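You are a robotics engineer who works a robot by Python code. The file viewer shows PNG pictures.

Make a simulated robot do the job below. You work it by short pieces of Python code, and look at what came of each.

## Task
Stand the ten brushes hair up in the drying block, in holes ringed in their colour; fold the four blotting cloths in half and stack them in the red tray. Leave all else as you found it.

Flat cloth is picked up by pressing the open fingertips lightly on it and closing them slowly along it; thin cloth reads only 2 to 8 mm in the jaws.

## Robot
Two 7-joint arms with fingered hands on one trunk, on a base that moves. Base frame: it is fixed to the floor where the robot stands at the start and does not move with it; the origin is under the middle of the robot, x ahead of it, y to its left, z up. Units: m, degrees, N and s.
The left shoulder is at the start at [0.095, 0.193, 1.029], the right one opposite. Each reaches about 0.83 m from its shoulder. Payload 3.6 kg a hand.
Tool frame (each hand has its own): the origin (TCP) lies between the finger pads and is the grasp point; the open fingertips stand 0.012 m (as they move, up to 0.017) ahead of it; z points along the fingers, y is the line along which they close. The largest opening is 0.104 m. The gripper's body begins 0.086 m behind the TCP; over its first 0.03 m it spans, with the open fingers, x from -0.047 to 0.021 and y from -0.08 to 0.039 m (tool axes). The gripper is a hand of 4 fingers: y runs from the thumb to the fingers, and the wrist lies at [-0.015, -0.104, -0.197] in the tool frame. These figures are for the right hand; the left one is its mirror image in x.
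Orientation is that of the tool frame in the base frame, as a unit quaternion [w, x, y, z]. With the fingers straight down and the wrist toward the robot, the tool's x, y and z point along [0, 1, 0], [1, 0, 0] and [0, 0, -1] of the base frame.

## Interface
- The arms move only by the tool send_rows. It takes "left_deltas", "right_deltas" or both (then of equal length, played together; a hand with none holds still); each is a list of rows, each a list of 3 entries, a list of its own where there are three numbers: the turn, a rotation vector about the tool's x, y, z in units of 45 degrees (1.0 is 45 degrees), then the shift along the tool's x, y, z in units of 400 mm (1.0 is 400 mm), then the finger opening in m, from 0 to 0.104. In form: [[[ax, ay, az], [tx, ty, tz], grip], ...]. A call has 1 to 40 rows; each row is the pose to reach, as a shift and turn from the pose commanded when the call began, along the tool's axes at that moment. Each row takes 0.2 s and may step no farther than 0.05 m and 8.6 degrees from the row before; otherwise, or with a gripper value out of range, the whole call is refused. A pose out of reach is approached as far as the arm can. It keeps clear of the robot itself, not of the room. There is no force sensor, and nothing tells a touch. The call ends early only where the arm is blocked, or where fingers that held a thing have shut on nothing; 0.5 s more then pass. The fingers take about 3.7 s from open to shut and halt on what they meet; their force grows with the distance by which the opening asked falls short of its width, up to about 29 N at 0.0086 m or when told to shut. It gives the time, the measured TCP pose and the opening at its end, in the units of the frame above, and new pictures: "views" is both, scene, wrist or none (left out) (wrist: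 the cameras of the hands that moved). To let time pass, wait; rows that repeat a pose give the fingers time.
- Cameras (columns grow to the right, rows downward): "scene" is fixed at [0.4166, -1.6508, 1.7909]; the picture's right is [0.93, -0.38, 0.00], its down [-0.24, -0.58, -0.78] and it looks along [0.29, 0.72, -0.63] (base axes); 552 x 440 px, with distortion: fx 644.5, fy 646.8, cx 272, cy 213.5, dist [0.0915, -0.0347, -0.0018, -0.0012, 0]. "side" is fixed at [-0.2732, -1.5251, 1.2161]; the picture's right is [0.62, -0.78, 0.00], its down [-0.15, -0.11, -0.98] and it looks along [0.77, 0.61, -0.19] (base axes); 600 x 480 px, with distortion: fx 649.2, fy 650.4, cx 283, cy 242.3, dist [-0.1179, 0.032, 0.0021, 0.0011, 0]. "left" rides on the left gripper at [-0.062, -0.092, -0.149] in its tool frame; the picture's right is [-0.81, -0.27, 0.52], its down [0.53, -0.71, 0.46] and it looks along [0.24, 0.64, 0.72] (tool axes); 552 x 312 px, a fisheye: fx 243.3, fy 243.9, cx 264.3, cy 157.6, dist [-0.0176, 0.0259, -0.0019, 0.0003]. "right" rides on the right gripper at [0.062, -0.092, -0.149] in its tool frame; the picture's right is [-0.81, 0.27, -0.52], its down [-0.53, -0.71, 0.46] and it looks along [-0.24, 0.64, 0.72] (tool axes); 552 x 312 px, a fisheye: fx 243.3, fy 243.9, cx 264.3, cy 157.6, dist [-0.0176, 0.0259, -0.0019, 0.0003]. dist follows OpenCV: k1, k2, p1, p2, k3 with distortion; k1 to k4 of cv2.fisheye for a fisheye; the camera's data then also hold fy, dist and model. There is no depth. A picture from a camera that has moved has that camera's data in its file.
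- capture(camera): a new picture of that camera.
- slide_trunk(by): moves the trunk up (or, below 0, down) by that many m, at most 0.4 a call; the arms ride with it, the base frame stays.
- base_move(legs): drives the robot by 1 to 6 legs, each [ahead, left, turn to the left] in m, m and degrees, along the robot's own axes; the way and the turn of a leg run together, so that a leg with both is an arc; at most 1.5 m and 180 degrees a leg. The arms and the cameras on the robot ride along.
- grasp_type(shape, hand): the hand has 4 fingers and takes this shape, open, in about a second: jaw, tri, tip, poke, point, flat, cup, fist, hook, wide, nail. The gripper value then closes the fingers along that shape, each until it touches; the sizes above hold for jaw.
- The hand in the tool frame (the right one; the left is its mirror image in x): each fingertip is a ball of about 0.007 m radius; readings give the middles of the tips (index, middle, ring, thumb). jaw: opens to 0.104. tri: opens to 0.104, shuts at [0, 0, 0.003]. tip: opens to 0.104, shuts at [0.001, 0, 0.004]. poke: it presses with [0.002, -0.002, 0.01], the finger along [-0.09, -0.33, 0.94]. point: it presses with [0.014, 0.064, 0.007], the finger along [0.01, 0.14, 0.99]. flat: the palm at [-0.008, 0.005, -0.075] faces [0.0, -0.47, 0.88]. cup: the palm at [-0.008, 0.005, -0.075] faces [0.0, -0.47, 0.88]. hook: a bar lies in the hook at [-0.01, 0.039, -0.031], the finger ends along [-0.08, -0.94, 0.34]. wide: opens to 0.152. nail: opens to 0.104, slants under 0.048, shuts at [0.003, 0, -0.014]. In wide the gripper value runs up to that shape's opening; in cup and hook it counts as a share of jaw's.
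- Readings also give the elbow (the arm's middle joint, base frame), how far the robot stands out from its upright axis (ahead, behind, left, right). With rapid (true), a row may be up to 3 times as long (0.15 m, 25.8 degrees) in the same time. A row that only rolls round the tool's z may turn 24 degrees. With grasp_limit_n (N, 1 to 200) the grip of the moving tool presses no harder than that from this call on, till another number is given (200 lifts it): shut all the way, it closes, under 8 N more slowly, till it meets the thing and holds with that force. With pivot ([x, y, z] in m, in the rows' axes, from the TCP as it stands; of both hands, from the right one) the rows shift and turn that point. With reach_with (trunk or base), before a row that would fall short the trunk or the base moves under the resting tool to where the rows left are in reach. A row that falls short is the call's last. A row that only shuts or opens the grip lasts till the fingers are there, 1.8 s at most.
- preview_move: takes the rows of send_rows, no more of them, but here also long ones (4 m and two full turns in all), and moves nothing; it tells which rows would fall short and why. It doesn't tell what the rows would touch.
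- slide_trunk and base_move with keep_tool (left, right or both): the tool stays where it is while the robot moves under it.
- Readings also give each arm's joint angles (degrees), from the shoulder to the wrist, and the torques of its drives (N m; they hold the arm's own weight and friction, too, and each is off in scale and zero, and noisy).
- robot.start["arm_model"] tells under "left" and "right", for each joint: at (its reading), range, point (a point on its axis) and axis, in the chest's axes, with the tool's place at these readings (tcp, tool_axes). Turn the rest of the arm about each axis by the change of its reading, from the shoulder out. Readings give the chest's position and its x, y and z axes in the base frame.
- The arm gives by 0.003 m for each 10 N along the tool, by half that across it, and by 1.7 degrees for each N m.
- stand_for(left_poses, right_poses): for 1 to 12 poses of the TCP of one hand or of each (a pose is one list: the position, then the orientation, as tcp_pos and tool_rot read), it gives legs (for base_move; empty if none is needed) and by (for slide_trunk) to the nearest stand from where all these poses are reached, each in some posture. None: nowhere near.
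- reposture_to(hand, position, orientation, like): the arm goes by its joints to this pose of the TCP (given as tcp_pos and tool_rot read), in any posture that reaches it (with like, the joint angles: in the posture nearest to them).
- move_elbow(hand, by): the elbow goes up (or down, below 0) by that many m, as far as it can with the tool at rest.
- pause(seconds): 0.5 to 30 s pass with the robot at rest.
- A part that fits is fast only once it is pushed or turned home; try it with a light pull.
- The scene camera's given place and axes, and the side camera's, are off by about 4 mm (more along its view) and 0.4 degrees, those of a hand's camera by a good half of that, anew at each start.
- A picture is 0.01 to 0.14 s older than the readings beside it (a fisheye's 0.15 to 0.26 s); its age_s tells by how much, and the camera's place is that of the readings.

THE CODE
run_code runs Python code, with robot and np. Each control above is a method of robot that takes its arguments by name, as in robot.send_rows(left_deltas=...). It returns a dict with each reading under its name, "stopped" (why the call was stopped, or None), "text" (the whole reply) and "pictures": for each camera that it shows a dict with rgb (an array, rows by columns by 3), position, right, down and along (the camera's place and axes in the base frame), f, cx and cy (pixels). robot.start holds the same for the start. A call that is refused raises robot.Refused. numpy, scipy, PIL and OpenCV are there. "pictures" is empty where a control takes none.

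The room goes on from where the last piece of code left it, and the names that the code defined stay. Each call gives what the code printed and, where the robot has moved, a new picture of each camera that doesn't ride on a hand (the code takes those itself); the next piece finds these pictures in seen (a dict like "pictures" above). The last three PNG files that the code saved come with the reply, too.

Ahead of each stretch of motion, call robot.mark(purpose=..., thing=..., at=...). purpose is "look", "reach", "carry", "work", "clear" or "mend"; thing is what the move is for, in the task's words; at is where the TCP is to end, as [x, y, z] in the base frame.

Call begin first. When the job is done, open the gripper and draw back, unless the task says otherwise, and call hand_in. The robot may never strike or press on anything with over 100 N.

Request:
begin()

```text
The code runs in /workdir/runs/start0.
clock: 0.0
left_tcp_pos: [0.5928, 0.0777, 0.9683]
left_tool_rot: [0.0, 0.707, 0.707, 0.0]
left_opening: 0.1036
left_shape: jaw
left_fingertips: [[-0.0065, 0.0584, 0.0036], [0.0107, 0.0596, 0.0036], [0.0272, 0.0592, 0.0001], [-0.0004, -0.0585, 0.0014]]
left_joint angles: [127.5, 31.1, -66.1, 100.6, 60.7, -98.2, 60.9]
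left_joint torques: [17.09, 0.23, 7.18, -1.13, -0.55, 0.31, 0.25]
left_elbow: [0.375, 0.331, 1.047]
right_tcp_pos: [0.3766, -0.5669, 0.8917]
right_tool_rot: [0.0, 0.707, 0.707, 0.0]
right_opening: 0.1036
right_shape: jaw
right_fingertips: [[0.0062, 0.0577, 0.0027], [-0.0111, 0.0585, 0.0035], [-0.0287, 0.0591, 0.0001], [-0.0007, -0.0589, 0.0024]]
right_joint angles: [-4.4, 66.4, 72.5, 99.6, 84.2, -84.7, -12.8]
right_joint torques: [1.82, 11.94, 7.35, 2.62, 0.2, 0.64, -0.13]
right_elbow: [0.036, -0.49, 0.949]
trunk travel left (down, up): [-0.257, 0.279]
robot x, y, heading: [-0.0015, -0.001, 0.2]
stands out: [0.67, 0.29, 0.4, 0.63]
chest position: [0.0785, -0.0, 1.0412]
chest axes: [[0.8049, 0.0, -0.5935], [0.0, 1.0, 0.0], [0.5935, 0.0, 0.8049]]
at 0 s; pictures: scene, side
```

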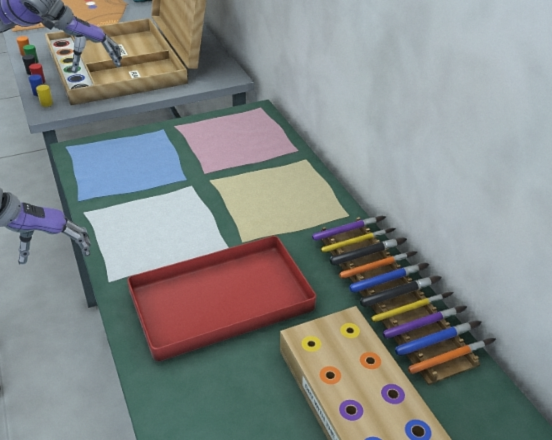

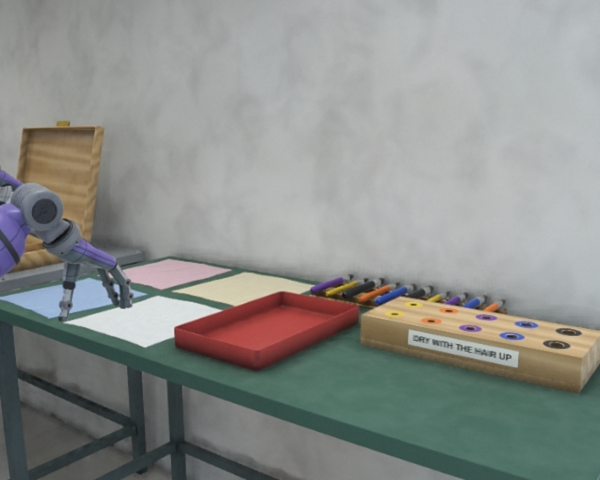

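```python
import numpy as np, cv2, json
from PIL import Image
print(robot.start.keys())
print({k:(v if k not in('pictures','text') else None) for k,v in robot.start.items()})
for k,p in robot.start['pictures'].items():
    print(k,{a:(b if a!='rgb' else b.shape) for a,b in p.items()})
print([m for m in dir(robot) if not m.startswith('_')])
def save(img,name,s=2):
    Image.fromarray(img).resize((int(img.shape[1]*s),int(img.shape[0]*s)),Image.LANCZOS).save(name)
pl=robot.capture(camera='left')['pictures']['left']
pr=robot.capture(camera='right')['pictures']['right']
print({a:(b if a!='rgb' else b.shape) for a,b in pr.items()})
save(robot.start['pictures']['scene']['rgb'],'a.png',2.5)
save(pl['rgb'],'l.png');save(pr['rgb'],'r.png')
```

```text
dict_keys(['stopped', 'text', 'clock', 'left_tcp_pos', 'left_tool_rot', 'left_opening', 'left_shape', 'left_fingertips', 'left_joint angles', 'left_joint torques', 'left_elbow', 'right_tcp_pos', 'right_tool_rot', 'right_opening', 'right_shape', 'right_fingertips', 'right_joint angles', 'right_joint torques', 'right_elbow', 'trunk travel left (down, up)', 'robot x, y, heading', 'stands out', 'chest position', 'chest axes', 'pictures', 'arm_model'])
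{'stopped': None, 'text': None, 'clock': 0.0, 'left_tcp_pos': [0.5928, 0.0777, 0.9683], 'left_tool_rot': [0.0, 0.707, 0.707, 0.0], 'left_opening': 0.1036, 'left_shape': 'jaw', 'left_fingertips': [[-0.0065, 0.0584, 0.0036], [0.0107, 0.0596, 0.0036], [0.0272, 0.0592, 0.0001], [-0.0004, -0.0585, 0.0014]], 'left_joint angles': [127.5, 31.1, -66.1, 100.6, 60.7, -98.2, 60.9], 'left_joint torques': [17.09, 0.23, 7.18, -1.13, -0.55, 0.31, 0.25], 'left_elbow': [0.375, 0.331, 1.047], 'right_tcp_pos': [0.3766, -0.5669, 0.8917], 'right_tool_rot': [0.0, 0.707, 0.707, 0.0], 'right_opening': 0.1036, 'right_shape': 'jaw', 'right_fingertips': [[0.0062, 0.0577, 0.0027], [-0.0111, 0.0585, 0.0035], [-0.0287, 0.0591, 0.0001], [-0.0007, -0.0589, 0.0024]], 'right_joint angles': [-4.4, 66.4, 72.5, 99.6, 84.2, -84.7, -12.8], 'right_joint torques': [1.82, 11.94, 7.35, 2.62, 0.2, 0.64, -0.13], 'right_elbow': [0.036, -0.49, 0.949], 'trunk travel left (down, up)': [-0.257, 0.279], 'robot x, y, heading': [-0.0015, -0.001, 0.2], 'stands out': [0.67, 0.29, 0.4, 0.63], 'chest position': [0.0785, -0.0, 1.0412], 'chest axes': [[0.8049, 0.0, -0.5935], [0.0, 1.0, 0.0], [0.5935, 0.0, 0.8049]], 'pictures': None, 'arm_model': {'left': {'at': [127.5, 31.13, -66.11, 100.61, 60.74, -98.19, 60.89], 'range': [[-66.0, 170.0], [-23.0, 147.0], [-147.0, 147.0], [2.0, 144.0], [-164.0, 164.0], [-115.0, 115.0], [-172.0, 172.0]], 'point': [[0.02, 0.1246, 0.0], [0.02, 0.1926, 0.0], [0.0836, 0.241, 0.0488], [0.2356, 0.3311, 0.1803], [0.2559, 0.262, 0.2449], [0.2561, 0.0927, 0.3433], [0.3088, 0.0927, 0.3276]], 'axis': [[0.0, -1.0, 0.0], [-0.6088, 0.0, 0.7934], [-0.6791, -0.517, -0.5211], [0.7227, -0.3467, -0.5979], [-0.0012, 0.8644, -0.5027], [-0.2497, -0.4871, -0.8369], [-0.9583, 0.0001, 0.2859]], 'slides': [False, False, False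, False, False, False, False], 'tcp': [0.4572, 0.0777, 0.2465], 'tool_axes': [[-0.0001, 1.0, -0.0006], [0.805, 0.0005, 0.5933], [0.5933, -0.0004, -0.805]]}, 'right': {'at': [-4.41, 66.44, 72.53, 99.65, 84.16, -84.65, -12.85], 'range': [[-66.0, 170.0], [-23.0, 147.0], [-147.0, 147.0], [2.0, 144.0], [-164.0, 164.0], [-115.0, 115.0], [-172.0, 172.0]], 'point': [[0.02, -0.1246, 0.0], [0.02, -0.1926, 0.0], [0.0171, -0.2784, -0.0373], [0.0211, -0.4897, -0.0996], [0.0558, -0.5384, -0.0236], [0.1276, -0.5819, 0.1533], [0.1803, -0.5819, 0.1376]], 'axis': [[0.0, -1.0, 0.0], [-0.997, 0.0, 0.0769], [-0.0307, -0.9167, -0.3985], [-0.9299, -0.12, 0.3477], [0.3665, -0.2222, 0.9035], [-0.0636, -0.9748, -0.2139], [0.9584, 0.0001, -0.2856]], 'slides': [False, False, False, False, False, False, False], 'tcp': [0.3287, -0.5669, 0.0566], 'tool_axes': [[0.0001, 1.0, 0.0009], [0.8048, -0.0006, 0.5935], [0.5935, 0.0006, -0.8048]]}}}
scene {'position': array([ 0.4166, -1.6508,  1.7909]), 'right': array([ 0.9263, -0.3769,  0.    ]), 'down': array([-0.2363, -0.5807, -0.7791]), 'along': array([ 0.2936,  0.7216, -0.6269]), 'f': 644.5, 'cx': 272.0, 'cy': 213.5, 'fy': 646.8, 'dist': array([ 0.0915, -0.0347, -0.0018, -0.0012,  0.    ]), 'model': 'radial', 'age_s': 0.085, 'rgb': (440, 552, 3)}
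right {'position': array([ 0.2854, -0.5056,  1.0408]), 'right': array([ 0.2746, -0.8099,  0.5184]), 'down': array([-0.714 , -0.5329, -0.4541]), 'along': array([ 0.6441, -0.2455, -0.7245]), 'f': 243.3, 'cx': 264.3, 'cy': 157.6, 'fy': 243.9, 'dist': array([-0.0176,  0.0259, -0.0019,  0.0003]), 'model': 'fisheye', 'age_s': 0.223, 'rgb': (312, 552, 3)}
left {'position': array([0.5002, 0.0154, 1.1176]), 'right': array([-0.2752, -0.8117, -0.5152]), 'down': array([-0.7135,  0.5315, -0.4563]), 'along': array([ 0.6443,  0.242 , -0.7254]), 'f': 243.3, 'cx': 264.3, 'cy': 157.6, 'fy': 243.9, 'dist': array([-0.0176,  0.0259, -0.0019,  0.0003]), 'model': 'fisheye', 'age_s': 0.207, 'rgb': (312, 552, 3)}
side {'position': array([-0.2732, -1.5251,  1.2161]), 'right': array([ 0.6196, -0.7849,  0.    ]), 'down': array([-0.1455, -0.1148, -0.9827]), 'along': array([ 0.7713,  0.6089, -0.1853]), 'f': 649.2, 'cx': 283.0, 'cy': 242.3, 'fy': 650.4, 'dist': array([-0.1179,  0.032 ,  0.0021,  0.0011,  0.    ]), 'model': 'radial', 'age_s': 0.091, 'rgb': (480, 600, 3)}
['Refused', 'start']
{'position': array([ 0.2854, -0.5056,  1.0408]), 'right': array([ 0.2746, -0.8099,  0.5184]), 'down': array([-0.714 , -0.5329, -0.4541]), 'along': array([ 0.6441, -0.2455, -0.7245]), 'f': 243.3, 'cx': 264.3, 'cy': 157.6, 'fy': 243.9, 'dist': array([-0.0176,  0.0259, -0.0019,  0.0003]), 'model': 'fisheye', 'age_s': 0.223, 'rgb': (312, 552, 3)}
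at 0 s; pictures: a.png, l.png, r.png
```

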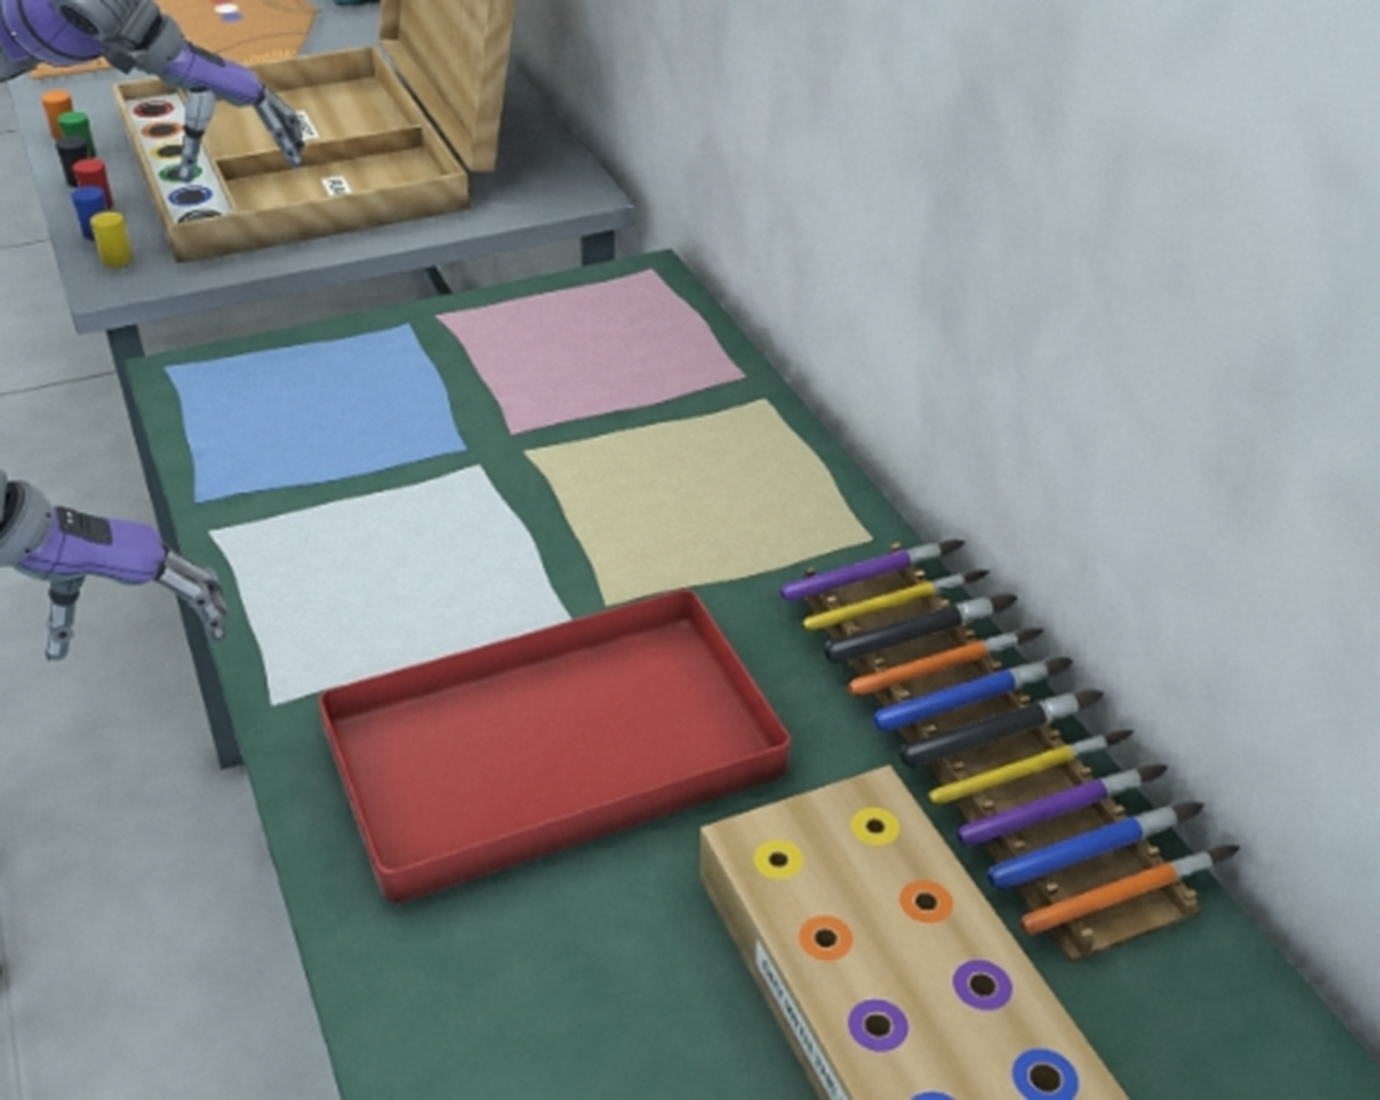

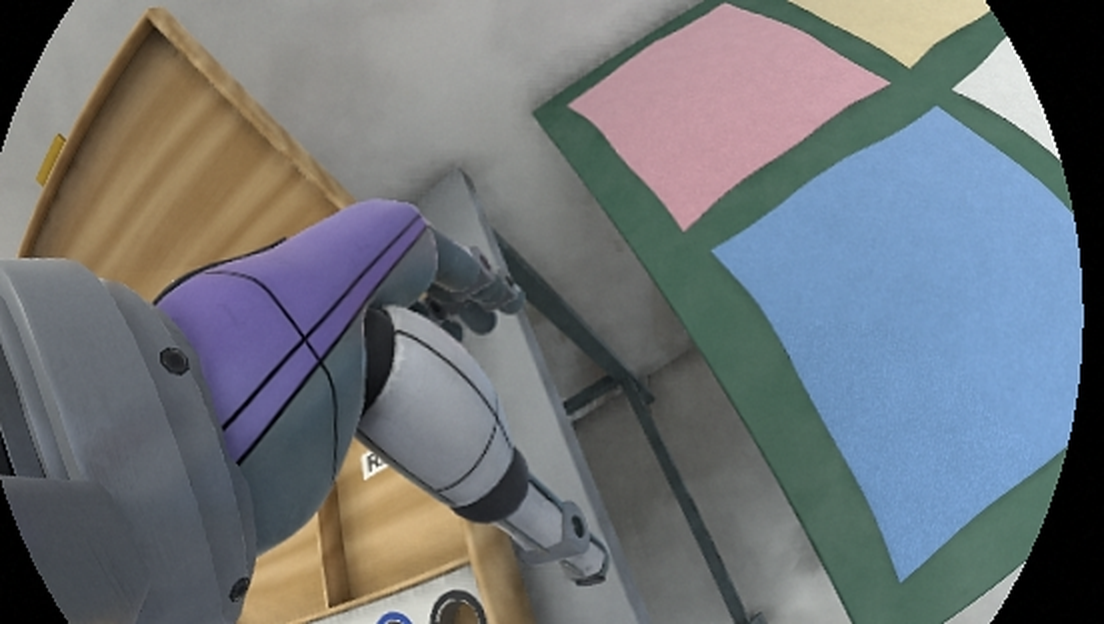

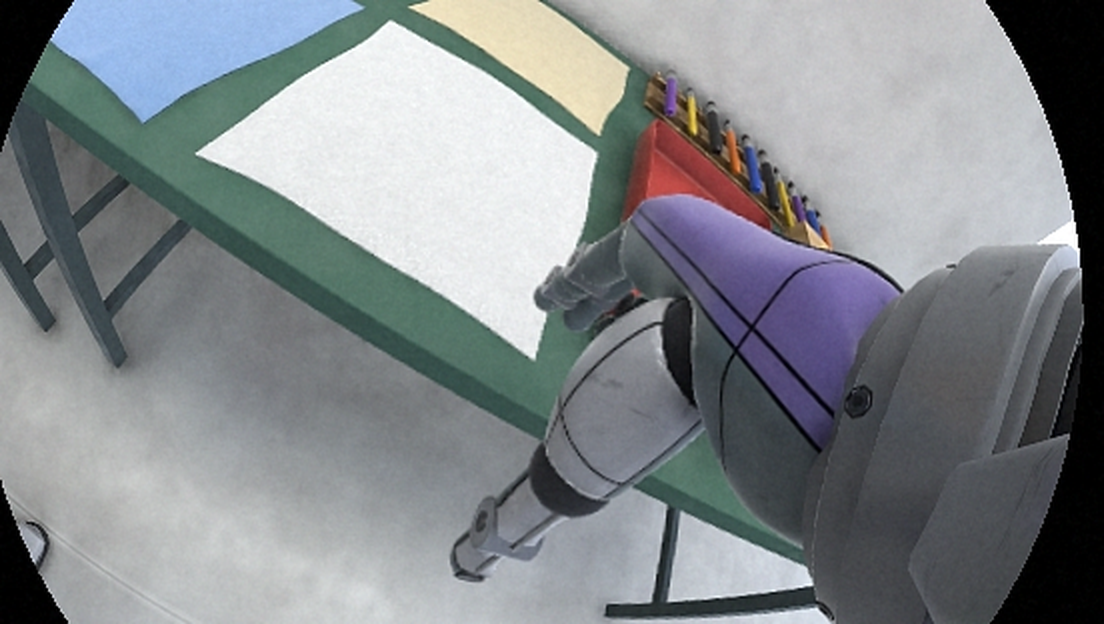

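```python
from scipy.spatial.transform import Rotation as Rot
def KD(p):
    return np.array([[p['f'],0,p['cx']],[0,p['fy'],p['cy']],[0,0,1.]]), np.array(p['dist'],float)
def RC(p): return np.array([p['right'],p['down'],p['along']])
def ray(p,uv):
    K,D=KD(p); uv=np.array(uv,float).reshape(-1,1,2)
    if p['model']=='fisheye':
        x=(uv[:,0,0]-K[0,2])/K[0,0]; y=(uv[:,0,1]-K[1,2])/K[1,1]
        td=np.hypot(x,y); t=td.copy()
        for i in range(20):
            f=t*(1+D[0]*t**2+D[1]*t**4+D[2]*t**6+D[3]*t**8)-td
            df=1+3*D[0]*t**2+5*D[1]*t**4+7*D[2]*t**6+9*D[3]*t**8
            t=t-f/df
        s=np.sin(t)/np.maximum(td,1e-9)
        d=np.stack([x*s,y*s,np.cos(t)],1)
    else:
        n=cv2.undistortPointsIter(uv,K,D,None,None,(3,50,1e-9)).reshape(-1,2)
        d=np.c_[n,np.ones(len(n))]
    d=d@RC(p); d/=np.linalg.norm(d,axis=1)[:,None]
    return d
def proj(p,X):
    K,D=KD(p); X=np.array(X,float).reshape(-1,3)
    c=(X-p['position'])@RC(p).T
    if p['model']=='fisheye':
        r=np.hypot(c[:,0],c[:,1]); t=np.arctan2(r,c[:,2])
        td=t*(1+D[0]*t**2+D[1]*t**4+D[2]*t**6+D[3]*t**8)
        s=td/np.maximum(r,1e-12)
        return np.stack([K[0,0]*c[:,0]*s+K[0,2],K[1,1]*c[:,1]*s+K[1,2]],1)
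    return cv2.projectPoints(c,np.zeros(3),np.zeros(3),K,D)[0].reshape(-1,2)
def onz(p,uv,z):
    d=ray(p,uv); t=(z-p['position'][2])/d[:,2]
    return p['position']+d*t[:,None]
def tri(obs):
    A=np.zeros((3,3));b=np.zeros(3)
    for p,uv in obs:
        d=ray(p,uv)[0]; M=np.eye(3)-np.outer(d,d); A+=M; b+=M@p['position']
    X=np.linalg.solve(A,b)
    return X,[np.round(proj(p,X)[0]-np.array(uv),1) for p,uv in obs]
def crop(p,box,s,name,grid=20,pts=None):
    img=p['rgb'] if isinstance(p,dict) else p
    x0,y0,x1,y1=box
    im=cv2.resize(img[y0:y1,x0:x1],None,fx=s,fy=s,interpolation=cv2.INTER_CUBIC).copy()
    if grid:
        for x in range((x0//grid+1)*grid,x1,grid):
            X=int((x-x0+.5)*s); cv2.line(im,(X,0),(X,8),(255,255,0),1); cv2.putText(im,str(x),(X-12,20),0,0.4,(255,255,0),1)
        for y in range((y0//grid+1)*grid,y1,grid):
            Y=int((y-y0+.5)*s); cv2.line(im,(0,Y),(8,Y),(255,255,0),1); cv2.putText(im,str(y),(10,Y+4),0,0.4,(255,255,0),1)
    if pts is not None:
        for q in pts:
            cv2.drawMarker(im,(int((q[0]-x0+.5)*s),int((q[1]-y0+.5)*s)),(255,0,255),cv2.MARKER_CROSS,9,1)
    if name: Image.fromarray(im).save(name)
    return im
def ortho(p,z,xr,yr,res=0.001,name=None,grid=0.05):
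    # picture: up = +x, left = +y
    xs=np.arange(xr[1],xr[0],-res); ys=np.arange(yr[1],yr[0],-res)
    Y,X=np.meshgrid(ys,xs)
    uv=proj(p,np.stack([X.ravel(),Y.ravel(),np.full(X.size,z)],1)).astype(np.float32).reshape(X.shape+(2,))
    im=cv2.remap(p['rgb'],uv[...,0],uv[...,1],cv2.INTER_CUBIC)
    if grid:
        im=im.copy()
        for x in np.arange(np.ceil(xr[0]/grid)*grid,xr[1],grid):
            r=int(round((xr[1]-x)/res)); cv2.putText(im,'%.2f'%x,(0,r+4),0,0.4,(255,255,0),1)
            for y in np.arange(np.ceil(yr[0]/grid)*grid,yr[1],grid):
                c=int(round((yr[1]-y)/res)); cv2.drawMarker(im,(c,r),(255,0,255),cv2.MARKER_CROSS,5,1)
        for y in np.arange(np.ceil(yr[0]/grid)*grid,yr[1],grid):
            c=int(round((yr[1]-y)/res)); cv2.putText(im,'%.2f'%y,(c-18,12),0,0.38,(255,255,0),1)
    if name: Image.fromarray(im).save(name)
    return im
S0=robot.start['pictures']['scene']; D0=robot.start['pictures']['side']; L0=pl; R0=pr
crop(D0,(280,260,600,410),4.5,'a.png')
crop(D0,(0,220,330,390),4.5,'b.png')
crop(S0,(270,200,510,440),5,'c.png')
```

```text
at 0 s; pictures: a.png, b.png, c.png
```

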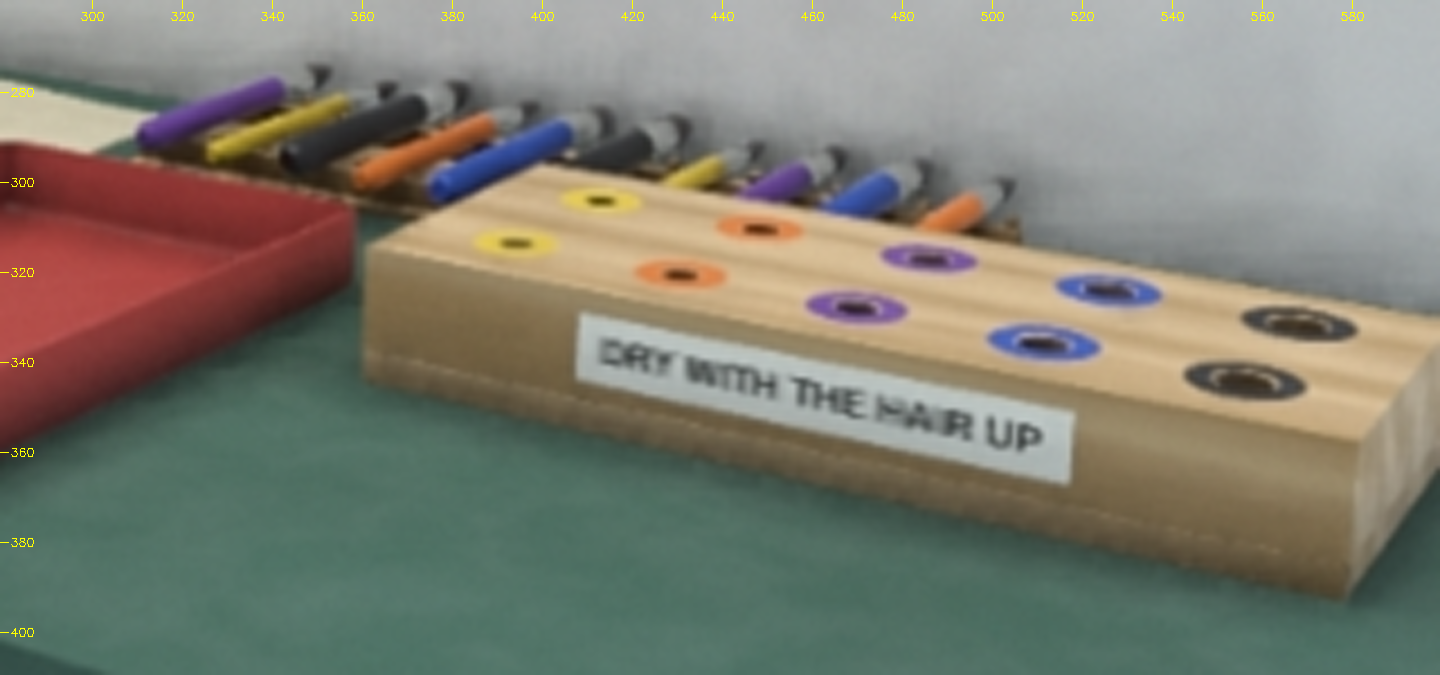

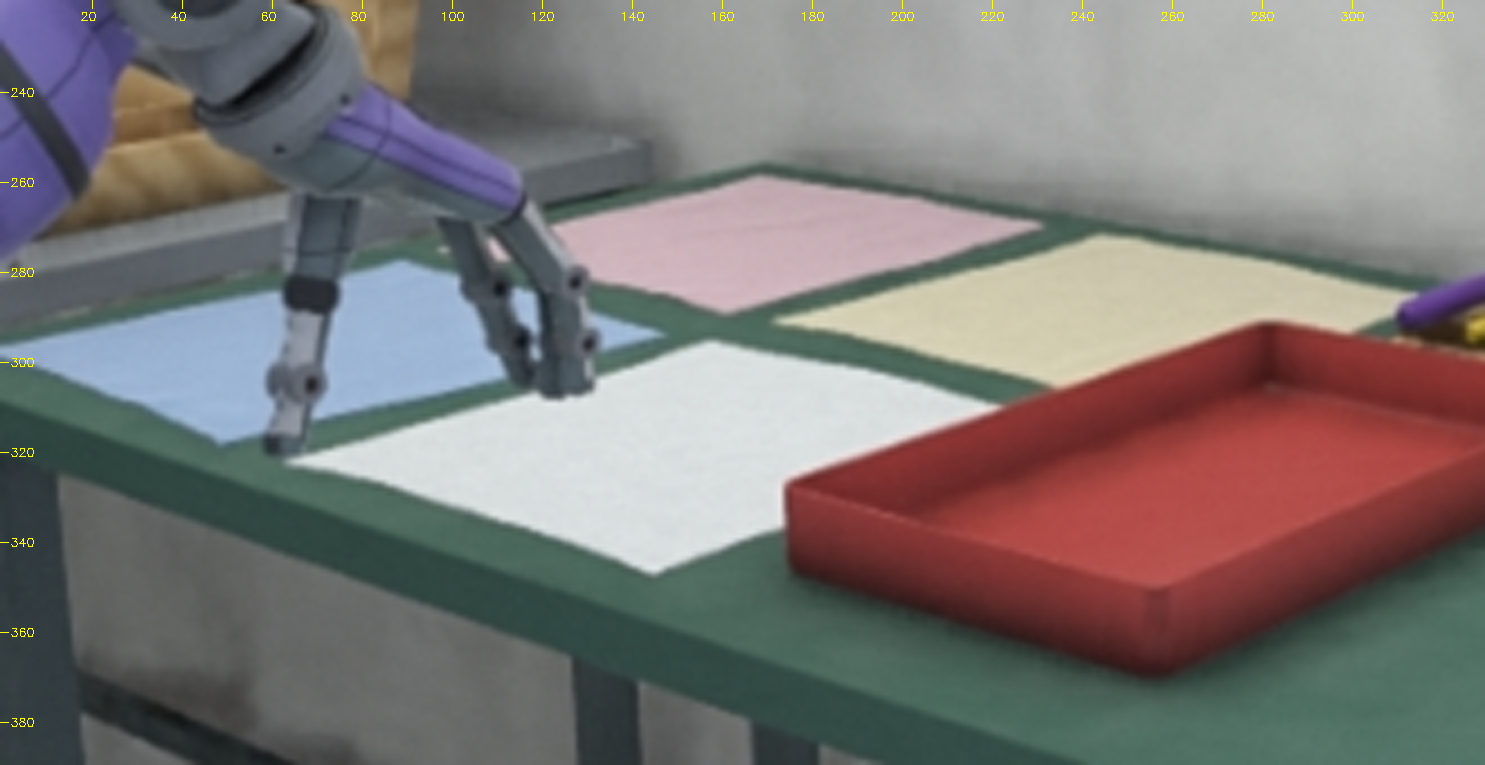

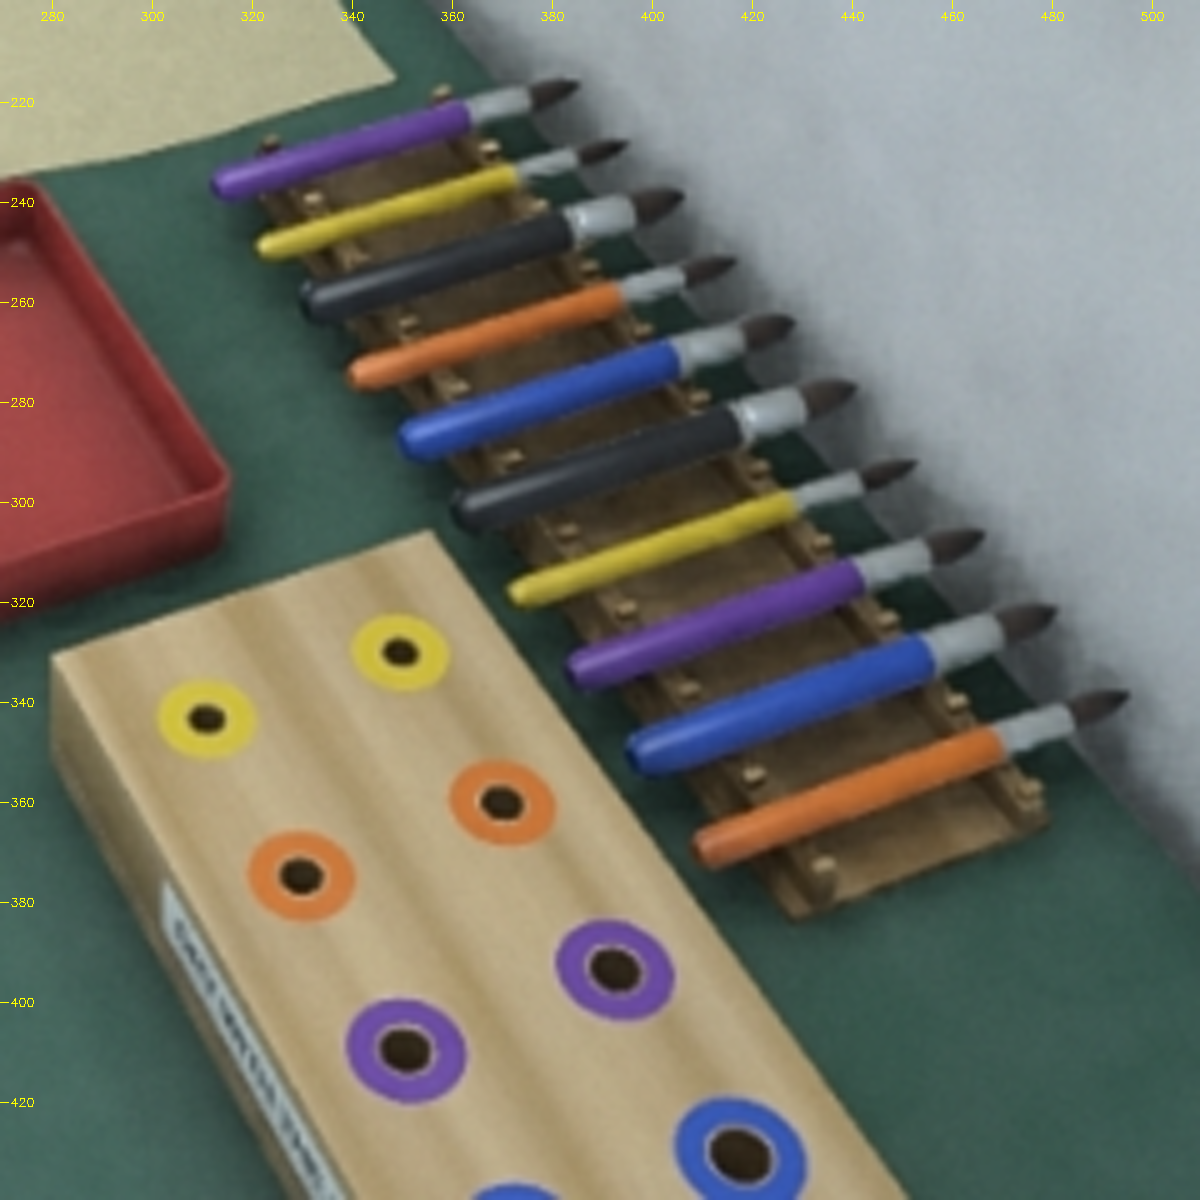

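```python
np.set_printoptions(precision=4,suppress=True,linewidth=160)
def c2(X,Y,s,x0=0,y0=0): return (x0+(X+.5)/s-.5,y0+(Y+.5)/s-.5)
s_=lambda X,Y:(S0,c2(X,Y,2.5)); l_=lambda X,Y:(L0,c2(X,Y,2)); r_=lambda X,Y:(R0,c2(X,Y,2)); d_=lambda X,Y:(D0,c2(X,Y,4.5,0,220))
sc=lambda X,Y:(S0,c2(X,Y,5,270,200)); da=lambda X,Y:(D0,c2(X,Y,4.5,280,260))
P={'blue NL':[s_(165,367),l_(901,582)],'blue FL':[s_(410,324),l_(711,251),d_(402,260)],'blue FR':[s_(466,449),l_(937,106),r_(364,8),d_(666,335)],'blue NR':[s_(196,502),r_(143,123),d_(220,443)],
'pink NL':[s_(436,316),l_(684,232)],'pink FL':[s_(654,269),l_(568,104),d_(765,175)],'pink FR':[s_(746,376),l_(724,2),d_(1044,226)],'pink NR':[s_(512,434),l_(890,83),d_(726,314)],
'white NL':[s_(209,532),r_(196,153),d_(285,461)],'white FL':[s_(480,465),l_(952,90),r_(390,20),d_(712,340)],'white NR':[s_(273,705),r_(535,359),d_(655,575)],
'yel NL':[s_(524,452),l_(910,69),r_(409,6),d_(772,321)],'yel FL':[s_(766,399),d_(1100,235)],'yel FR':[s_(873,540),r_(629,67)],'yel NR':[s_(607,605),r_(599,135)],
'hy f':[sc(401,652),da(601,201)],'hy n':[sc(207,718),da(516,243)],'ho f':[sc(502,802),da(760,229)],'ho n':[sc(302,875),da(680,274)],'hp f':[sc(615,970),da(929,259)],'hp n':[sc(406,1050),da(857,307)],'hb f':[sc(741,1156),da(1109,291)],
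'blk c':[sc(52,657),da(367,247)],'blk c2':[sc(431,530),da(541,165)],
'tray NL':[s_(322,697),d_(788,485)],'tray NR':[s_(388,873),d_(1160,590)],'tray FL':[s_(690,591),d_(1272,323)],'tray FR':[s_(788,742),da(353,205)],
'b0 end':[sc(214,187),da(142,136)],'b0 tip':[sc(579,86),da(330,68)],'b0 fer':[sc(468,115),da(281,89)],
'b1 end':[sc(259,247),da(210,154)],'b2 end':[sc(303,303),da(285,159)],'b3 end':[sc(351,376),da(358,178)],'b4 end':[sc(402,441),da(435,189)],
'b9 tip':[sc(1129,695),da(1015,181)],'b9 fer':[sc(1000,742),da(978,207)]}
for k,o in P.items():
    X,e=tri(o); print(k,X,[list(a) for a in e])
```

```text
blue NL [ 0.4595 -0.0291  0.8055] [[np.float64(-0.6), np.float64(0.0)], [np.float64(-0.4), np.float64(-1.1)]]
blue FL [ 0.7368 -0.0419  0.7993] [[np.float64(1.4), np.float64(1.9)], [np.float64(-0.5), np.float64(-1.3)], [np.float64(-2.3), np.float64(-1.2)]]
blue FR [ 0.7259 -0.3037  0.8004] [[np.float64(1.0), np.float64(2.0)], [np.float64(-0.8), np.float64(-0.2)], [np.float64(0.7), np.float64(0.3)], [np.float64(-2.3), np.float64(-1.8)]]
blue NR [ 0.455  -0.2917  0.8009] [[np.float64(1.7), np.float64(2.0)], [np.float64(0.7), np.float64(-0.6)], [np.float64(-2.6), np.float64(-1.8)]]
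pink NL [ 0.7654 -0.0324  0.803 ] [[np.float64(-0.4), np.float64(0.5)], [np.float64(-0.8), np.float64(-0.8)]]
pink FL [ 1.0464 -0.0279  0.799 ] [[np.float64(1.4), np.float64(1.7)], [np.float64(-0.1), np.float64(-0.2)], [np.float64(-1.8), np.float64(-1.3)]]
pink FR [ 1.0526 -0.2875  0.8008] [[np.float64(1.0), np.float64(1.7)], [np.float64(0.1), np.float64(0.6)], [np.float64(-1.1), np.float64(-1.9)]]
pink NR [ 0.7784 -0.2959  0.8002] [[np.float64(1.0), np.float64(2.0)], [np.float64(-0.4), np.float64(-0.1)], [np.float64(-1.5), np.float64(-1.7)]]
white NL [ 0.4593 -0.3416  0.8005] [[np.float64(1.8), np.float64(1.4)], [np.float64(0.8), np.float64(0.2)], [np.float64(-2.6), np.float64(-1.6)]]
white FL [ 0.7314 -0.3349  0.8005] [[np.float64(0.9), np.float64(1.7)], [np.float64(-0.9), np.float64(-0.6)], [np.float64(0.9), np.float64(0.5)], [np.float64(-2.5), np.float64(-1.3)]]
white NR [ 0.4698 -0.6019  0.8007] [[np.float64(1.9), np.float64(1.7)], [np.float64(0.3), np.float64(0.4)], [np.float64(-2.5), np.float64(-1.7)]]
yel NL [ 0.7807 -0.3293  0.8005] [[np.float64(1.0), np.float64(1.5)], [np.float64(-0.8), np.float64(-0.6)], [np.float64(0.5), np.float64(0.9)], [np.float64(-2.2), np.float64(-1.4)]]
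yel FL [ 1.0572 -0.3306  0.7978] [[np.float64(1.0), np.float64(1.2)], [np.float64(-1.2), np.float64(-1.0)]]
yel FR [ 1.0488 -0.5929  0.8036] [[np.float64(0.0), np.float64(0.1)], [np.float64(0.0), np.float64(-0.0)]]
yel NR [ 0.7759 -0.5863  0.8041] [[np.float64(-0.1), np.float64(0.3)], [np.float64(0.0), np.float64(-0.3)]]
hy f [ 0.8572 -0.9591  0.8593] [[np.float64(0.8), np.float64(1.2)], [np.float64(-1.1), np.float64(-0.8)]]
hy n [ 0.7763 -0.9609  0.86  ] [[np.float64(0.8), np.float64(1.3)], [np.float64(-1.2), np.float64(-0.8)]]
ho f [ 0.8581 -1.0343  0.8597] [[np.float64(0.8), np.float64(1.2)], [np.float64(-1.1), np.float64(-0.7)]]
ho n [ 0.7777 -1.0359  0.8601] [[np.float64(0.7), np.float64(1.1)], [np.float64(-1.0), np.float64(-0.6)]]
hp f [ 0.8591 -1.1098  0.8599] [[np.float64(0.6), np.float64(0.9)], [np.float64(-0.8), np.float64(-0.5)]]
hp n [ 0.7784 -1.1116  0.8606] [[np.float64(0.6), np.float64(0.9)], [np.float64(-0.9), np.float64(-0.5)]]
hb f [ 0.8604 -1.1851  0.8599] [[np.float64(0.4), np.float64(0.7)], [np.float64(-0.6), np.float64(-0.4)]]
blk c [ 0.7349 -0.913   0.8596] [[np.float64(0.9), np.float64(1.4)], [np.float64(-1.4), np.float64(-1.0)]]
blk c2 [ 0.8973 -0.9078  0.8583] [[np.float64(0.8), np.float64(1.1)], [np.float64(-1.1), np.float64(-0.7)]]
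tray NL [ 0.5056 -0.649   0.8403] [[np.float64(1.3), np.float64(1.6)], [np.float64(-1.7), np.float64(-1.5)]]
tray NR [ 0.5109 -0.8477  0.8382] [[np.float64(1.1), np.float64(1.6)], [np.float64(-1.7), np.float64(-1.3)]]
tray FL [ 0.8405 -0.639   0.838 ] [[np.float64(1.3), np.float64(1.7)], [np.float64(-1.7), np.float64(-1.4)]]
tray FR [ 0.8418 -0.8406  0.8402] [[np.float64(0.8), np.float64(1.2)], [np.float64(-1.1), np.float64(-0.8)]]
b0 end [ 0.9208 -0.6621  0.8283] [[np.float64(1.1), np.float64(1.5)], [np.float64(-1.5), np.float64(-1.1)]]
b0 tip [ 1.1115 -0.658   0.827 ] [[np.float64(0.8), np.float64(1.0)], [np.float64(-1.0), np.float64(-0.7)]]
b0 fer [ 1.052  -0.6615  0.8282] [[np.float64(1.3), np.float64(1.8)], [np.float64(-1.7), np.float64(-1.3)]]
b1 end [ 0.924  -0.7028  0.8247] [[np.float64(1.1), np.float64(1.5)], [np.float64(-1.5), np.float64(-1.1)]]
b2 end [ 0.9232 -0.7487  0.8302] [[np.float64(1.2), np.float64(1.7)], [np.float64(-1.6), np.float64(-1.2)]]
b3 end [ 0.9237 -0.7925  0.827 ] [[np.float64(0.9), np.float64(1.3)], [np.float64(-1.3), np.float64(-0.9)]]
b4 end [ 0.9252 -0.8356  0.8283] [[np.float64(0.9), np.float64(1.2)], [np.float64(-1.2), np.float64(-0.8)]]
b9 tip [ 1.1199 -1.0554  0.826 ] [[np.float64(0.9), np.float64(1.2)], [np.float64(-1.0), np.float64(-0.6)]]
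b9 fer [ 1.0603 -1.0577  0.8271] [[np.float64(1.0), np.float64(1.4)], [np.float64(-1.3), np.float64(-0.8)]]
at 0 s; pictures: none, as the robot has not moved
```

```python
ortho(S0,0.80,(0.38,1.18),(-1.35,0.05),0.001,'a.png')
ortho(S0,0.828,(0.85,1.16),(-1.12,-0.6),0.0004,'b.png',grid=0.02)
ortho(D0,0.86,(0.7,0.95),(-1.35,-0.88),0.0004,'c.png',grid=0.02)
```

```text
at 0 s; pictures: a.png, b.png, c.png
```

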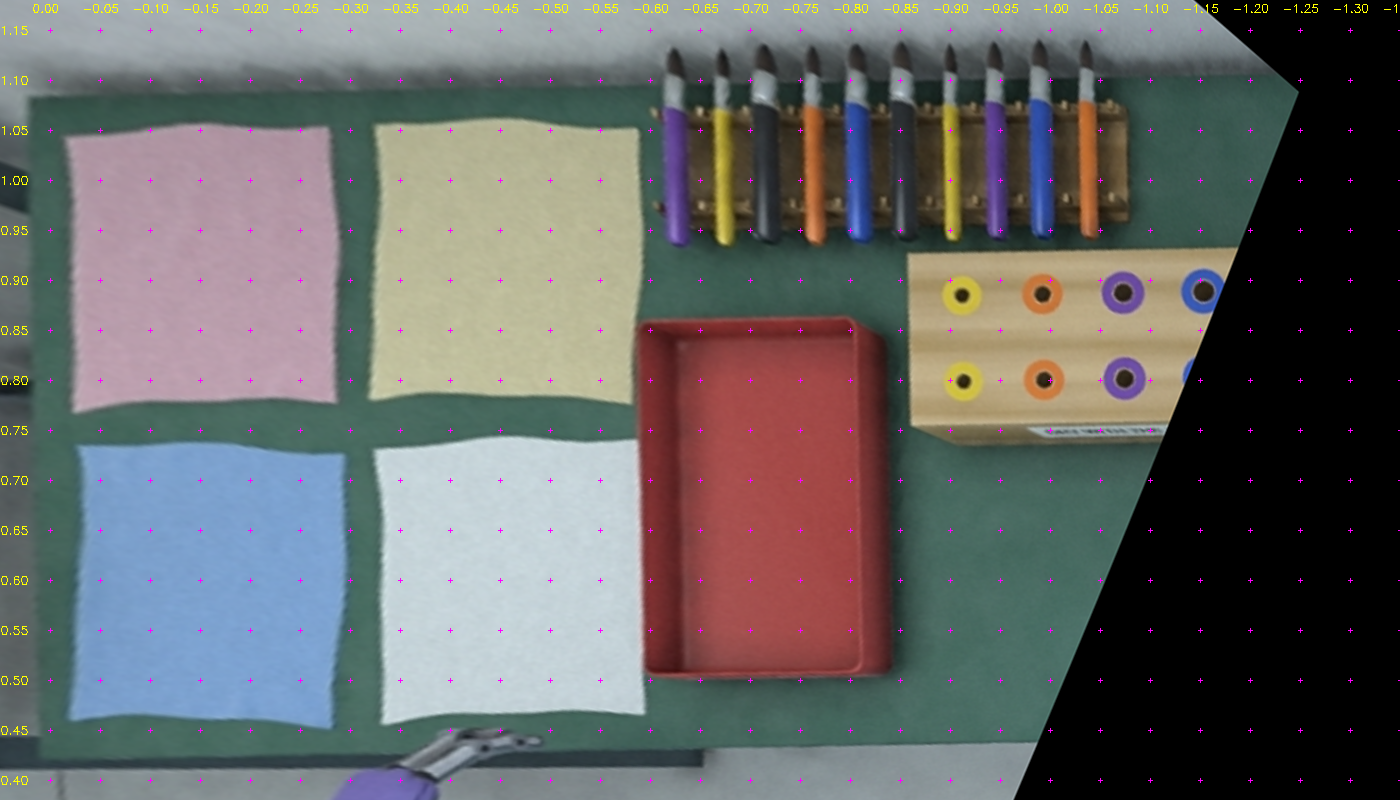

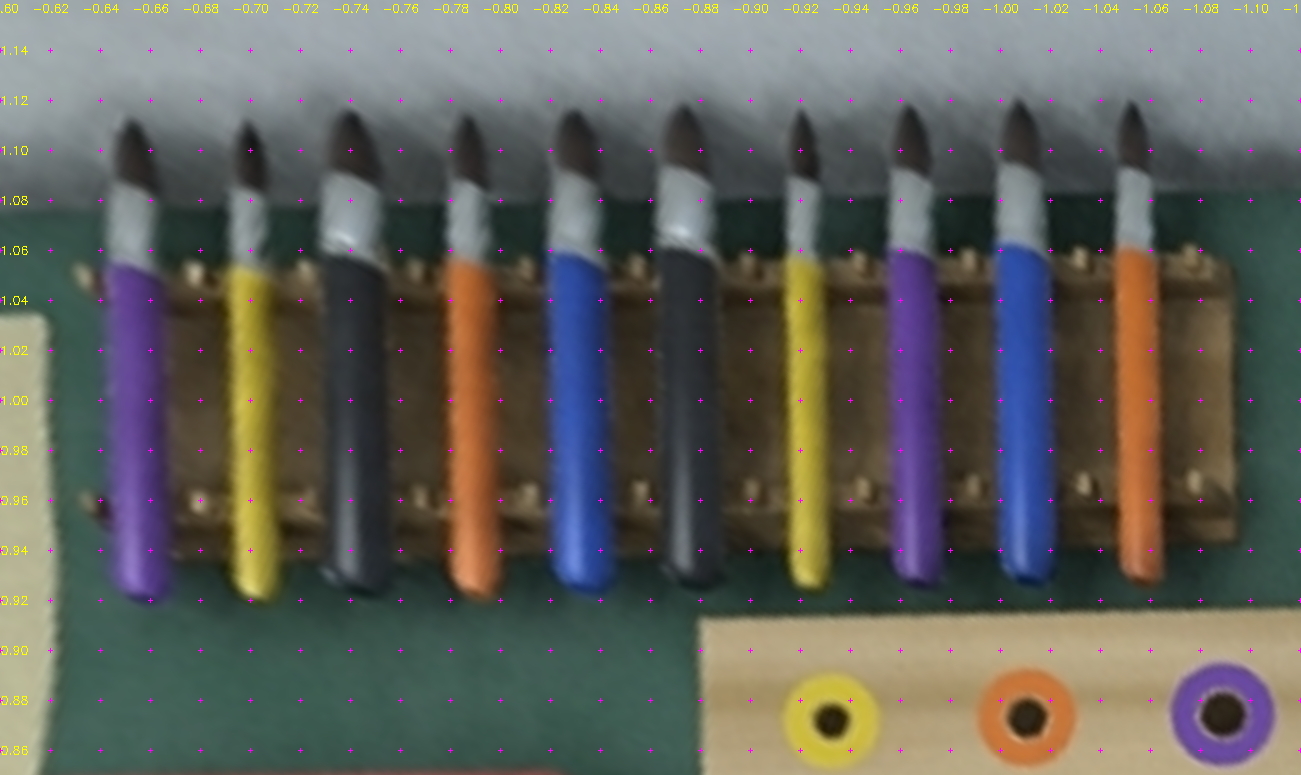

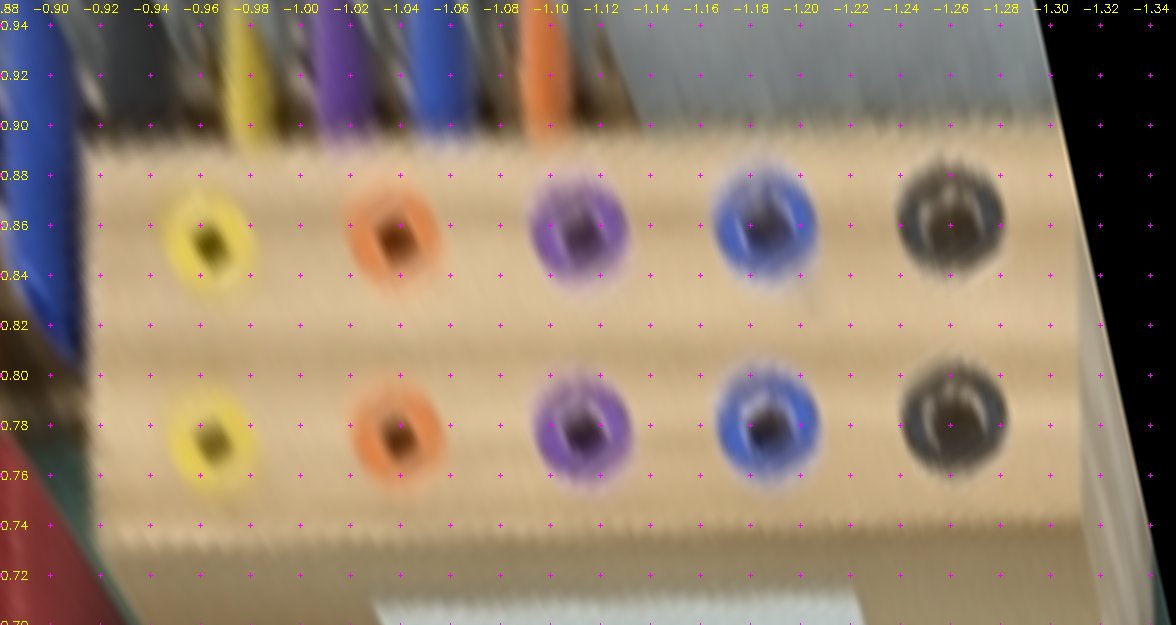

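```python
def q_of(R):
    q=Rot.from_matrix(R).as_quat(); return [float(q[3]),float(q[0]),float(q[1]),float(q[2])]
def R_of(q): return Rot.from_quat([q[1],q[2],q[3],q[0]]).as_matrix()
def cols(x,y,z): return np.array([x,y,z],float).T
Rz=lambda a:Rot.from_euler('z',a,degrees=True).as_matrix()
Ry=lambda a:Rot.from_euler('y',a,degrees=True).as_matrix()
Rx=lambda a:Rot.from_euler('x',a,degrees=True).as_matrix()
Rpick=cols([1,0,0],[0,-1,0],[0,0,-1]); Rplace=cols([0,0,1],[0,-1,0],[1,0,0])
def pose(p,R): return [float(a) for a in p]+q_of(R)
print(tri([s_(634,207),l_(460,170),d_(652,143)]), tri([s_(671,250),l_(533,113),d_(765,163)]))
for nm,ps in [('pick9',[pose([1.02,-1.055,0.828],Rpick)]),('pick0',[pose([1.02,-0.66,0.828],Rpick)]),('place',[pose([0.858,-1.11,0.93],Rplace)]),
  ('all',[pose([1.02,-1.055,0.828],Rpick),pose([1.02,-0.875,0.828],Rpick),pose([0.858,-0.96,0.93],Rplace),pose([0.858,-1.26,0.93],Rplace)])]:
    r=robot.stand_for(right_poses=ps); print(nm,r['text'] if isinstance(r,dict) else r)
print(r)
```

```text
(array([1.0851, 0.1414, 0.7926]), [array([1.5, 1.7]), array([-0.3, -0.8]), array([-2.1, -0.8])]) (array([1.0857, 0.0152, 0.7951]), [array([1.3, 1.6]), array([-0. , -0.1]), array([-1.6, -1.2])])
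pick9 legs: [[0.375, -0.75, 0.0], [0.0, 0.0, 15.0]]
by: 0.0
pick0 legs: [[0.375, -0.375, 0.0], [0.0, 0.0, 30.0]]
by: 0.1
place legs: [[0.3, -0.45, 0.0]]
by: 0.0
all legs: [[0.375, -0.675, 0.0], [0.0, 0.0, 30.0]]
by: 0.1
{'stopped': None, 'text': 'legs: [[0.375, -0.675, 0.0], [0.0, 0.0, 30.0]]\nby: 0.1', 'legs': [[0.375, -0.675, 0.0], [0.0, 0.0, 30.0]], 'by': 0.1, 'pictures': {}}
at 0 s; pictures: scene, side
```

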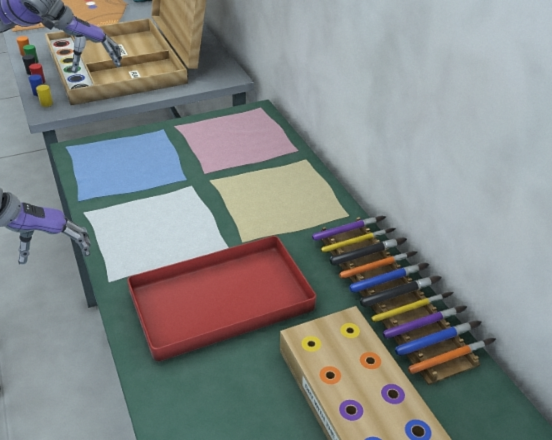

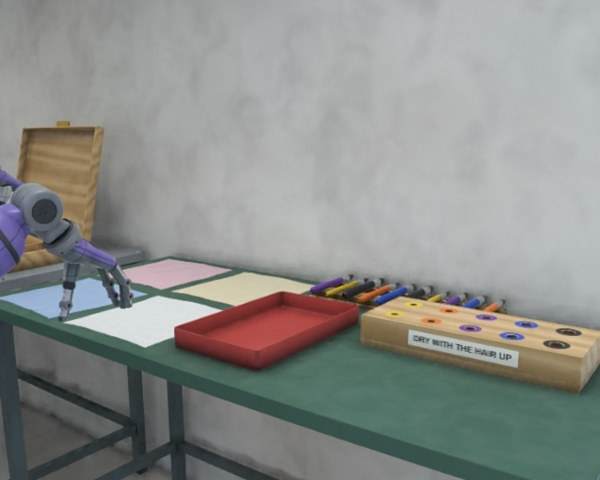

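```python
crop(R0,(0,180,552,312),2.6,'a.png')
for uv in [(12,262),(24,272),(15,286),(303,305),(330,300),(400,296),(59,182),(24,164)]:
    print(uv,onz(R0,uv,0.0)[0],onz(R0,uv,0.2)[0],onz(R0,uv,0.35)[0])
def rows_from(p0,R0_,wps):
    out=[]
    for p,R,g in wps:
        rv=Rot.from_matrix(R0_.T@R).as_rotvec(degrees=True)/45
        t=R0_.T@(np.array(p)-p0)/0.4
        out.append([[float(a) for a in rv],[float(a) for a in t],float(g)])
    return out
st=robot.start
p0=np.array(st['right_tcp_pos']);Rr=R_of(st['right_tool_rot'])
for x in [0.62,0.7,0.78,0.86]:
    r=robot.preview_move(right_deltas=rows_from(p0,Rr,[([x,-0.3,0.828],Rpick,0.05)])); print(x,r['text'])
ortho(R0,0.0,(-0.2,1.6),(-2.4,0.3),0.003,'b.png',grid=0.2)
```

```text
(12, 262) [ 0.0772 -0.073   0.    ] [ 0.1172 -0.1562  0.2   ] [ 0.1472 -0.2185  0.35  ]
(24, 272) [ 0.077  -0.1371  0.    ] [ 0.1171 -0.2079  0.2   ] [ 0.1471 -0.261   0.35  ]
(15, 286) [ 0.0077 -0.1319  0.    ] [ 0.061  -0.2037  0.2   ] [ 0.1011 -0.2575  0.35  ]
(303, 305) [ 0.4993 -1.3497  0.    ] [ 0.4582 -1.1875  0.2   ] [ 0.4274 -1.0659  0.35  ]
(330, 300) [ 0.5759 -1.5398  0.    ] [ 0.5201 -1.3411  0.2   ] [ 0.4782 -1.192   0.35  ]
(400, 296) [ 0.7726 -2.3538  0.    ] [ 0.679  -1.9987  0.2   ] [ 0.6088 -1.7323  0.35  ]
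(59, 182) [ 0.4664 -0.0516  0.    ] [ 0.4316 -0.1389  0.2   ] [ 0.4055 -0.2043  0.35  ]
(24, 164) [0.4253 0.143  0.    ] [0.3984 0.0183 0.2   ] [ 0.3783 -0.0751  0.35  ]
0.62 every row is in reach
right fingertips at the last pose, as now bent (base frame): [[0.626, -0.358, 0.825], [0.609, -0.359, 0.824], [0.592, -0.359, 0.828], [0.62, -0.241, 0.826]]
0.7 every row is in reach
right fingertips at the last pose, as now bent (base frame): [[0.706, -0.358, 0.825], [0.689, -0.359, 0.824], [0.672, -0.359, 0.828], [0.7, -0.241, 0.826]]
0.78 right hand would fall short: row 1 (row 1: the arm is stretched; short by 0.06 m and 11.0 degrees; no clear posture reaches the last pose from here; it does with the base 0.1 m ahead and 0.0 to the left and the trunk moved by -0.15; with reach_with the robot looks for a place from which the rows are in reach)
right fingertips at the last pose, as now bent (base frame): [[0.786, -0.358, 0.825], [0.769, -0.359, 0.824], [0.752, -0.359, 0.828], [0.78, -0.241, 0.826]]
0.86 right hand would fall short: row 1 (row 1: the arm is stretched; short by 0.134 m and 22.0 degrees; no clear posture reaches the last pose from here; it does with the base 0.2 m ahead and 0.0 to the left; with reach_with the robot looks for a place from which the rows are in reach)
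right fingertips at the last pose, as now bent (base frame): [[0.866, -0.358, 0.825], [0.849, -0.359, 0.824], [0.832, -0.359, 0.828], [0.86, -0.241, 0.826]]
at 0 s; pictures: scene, side, a.png, b.png
```

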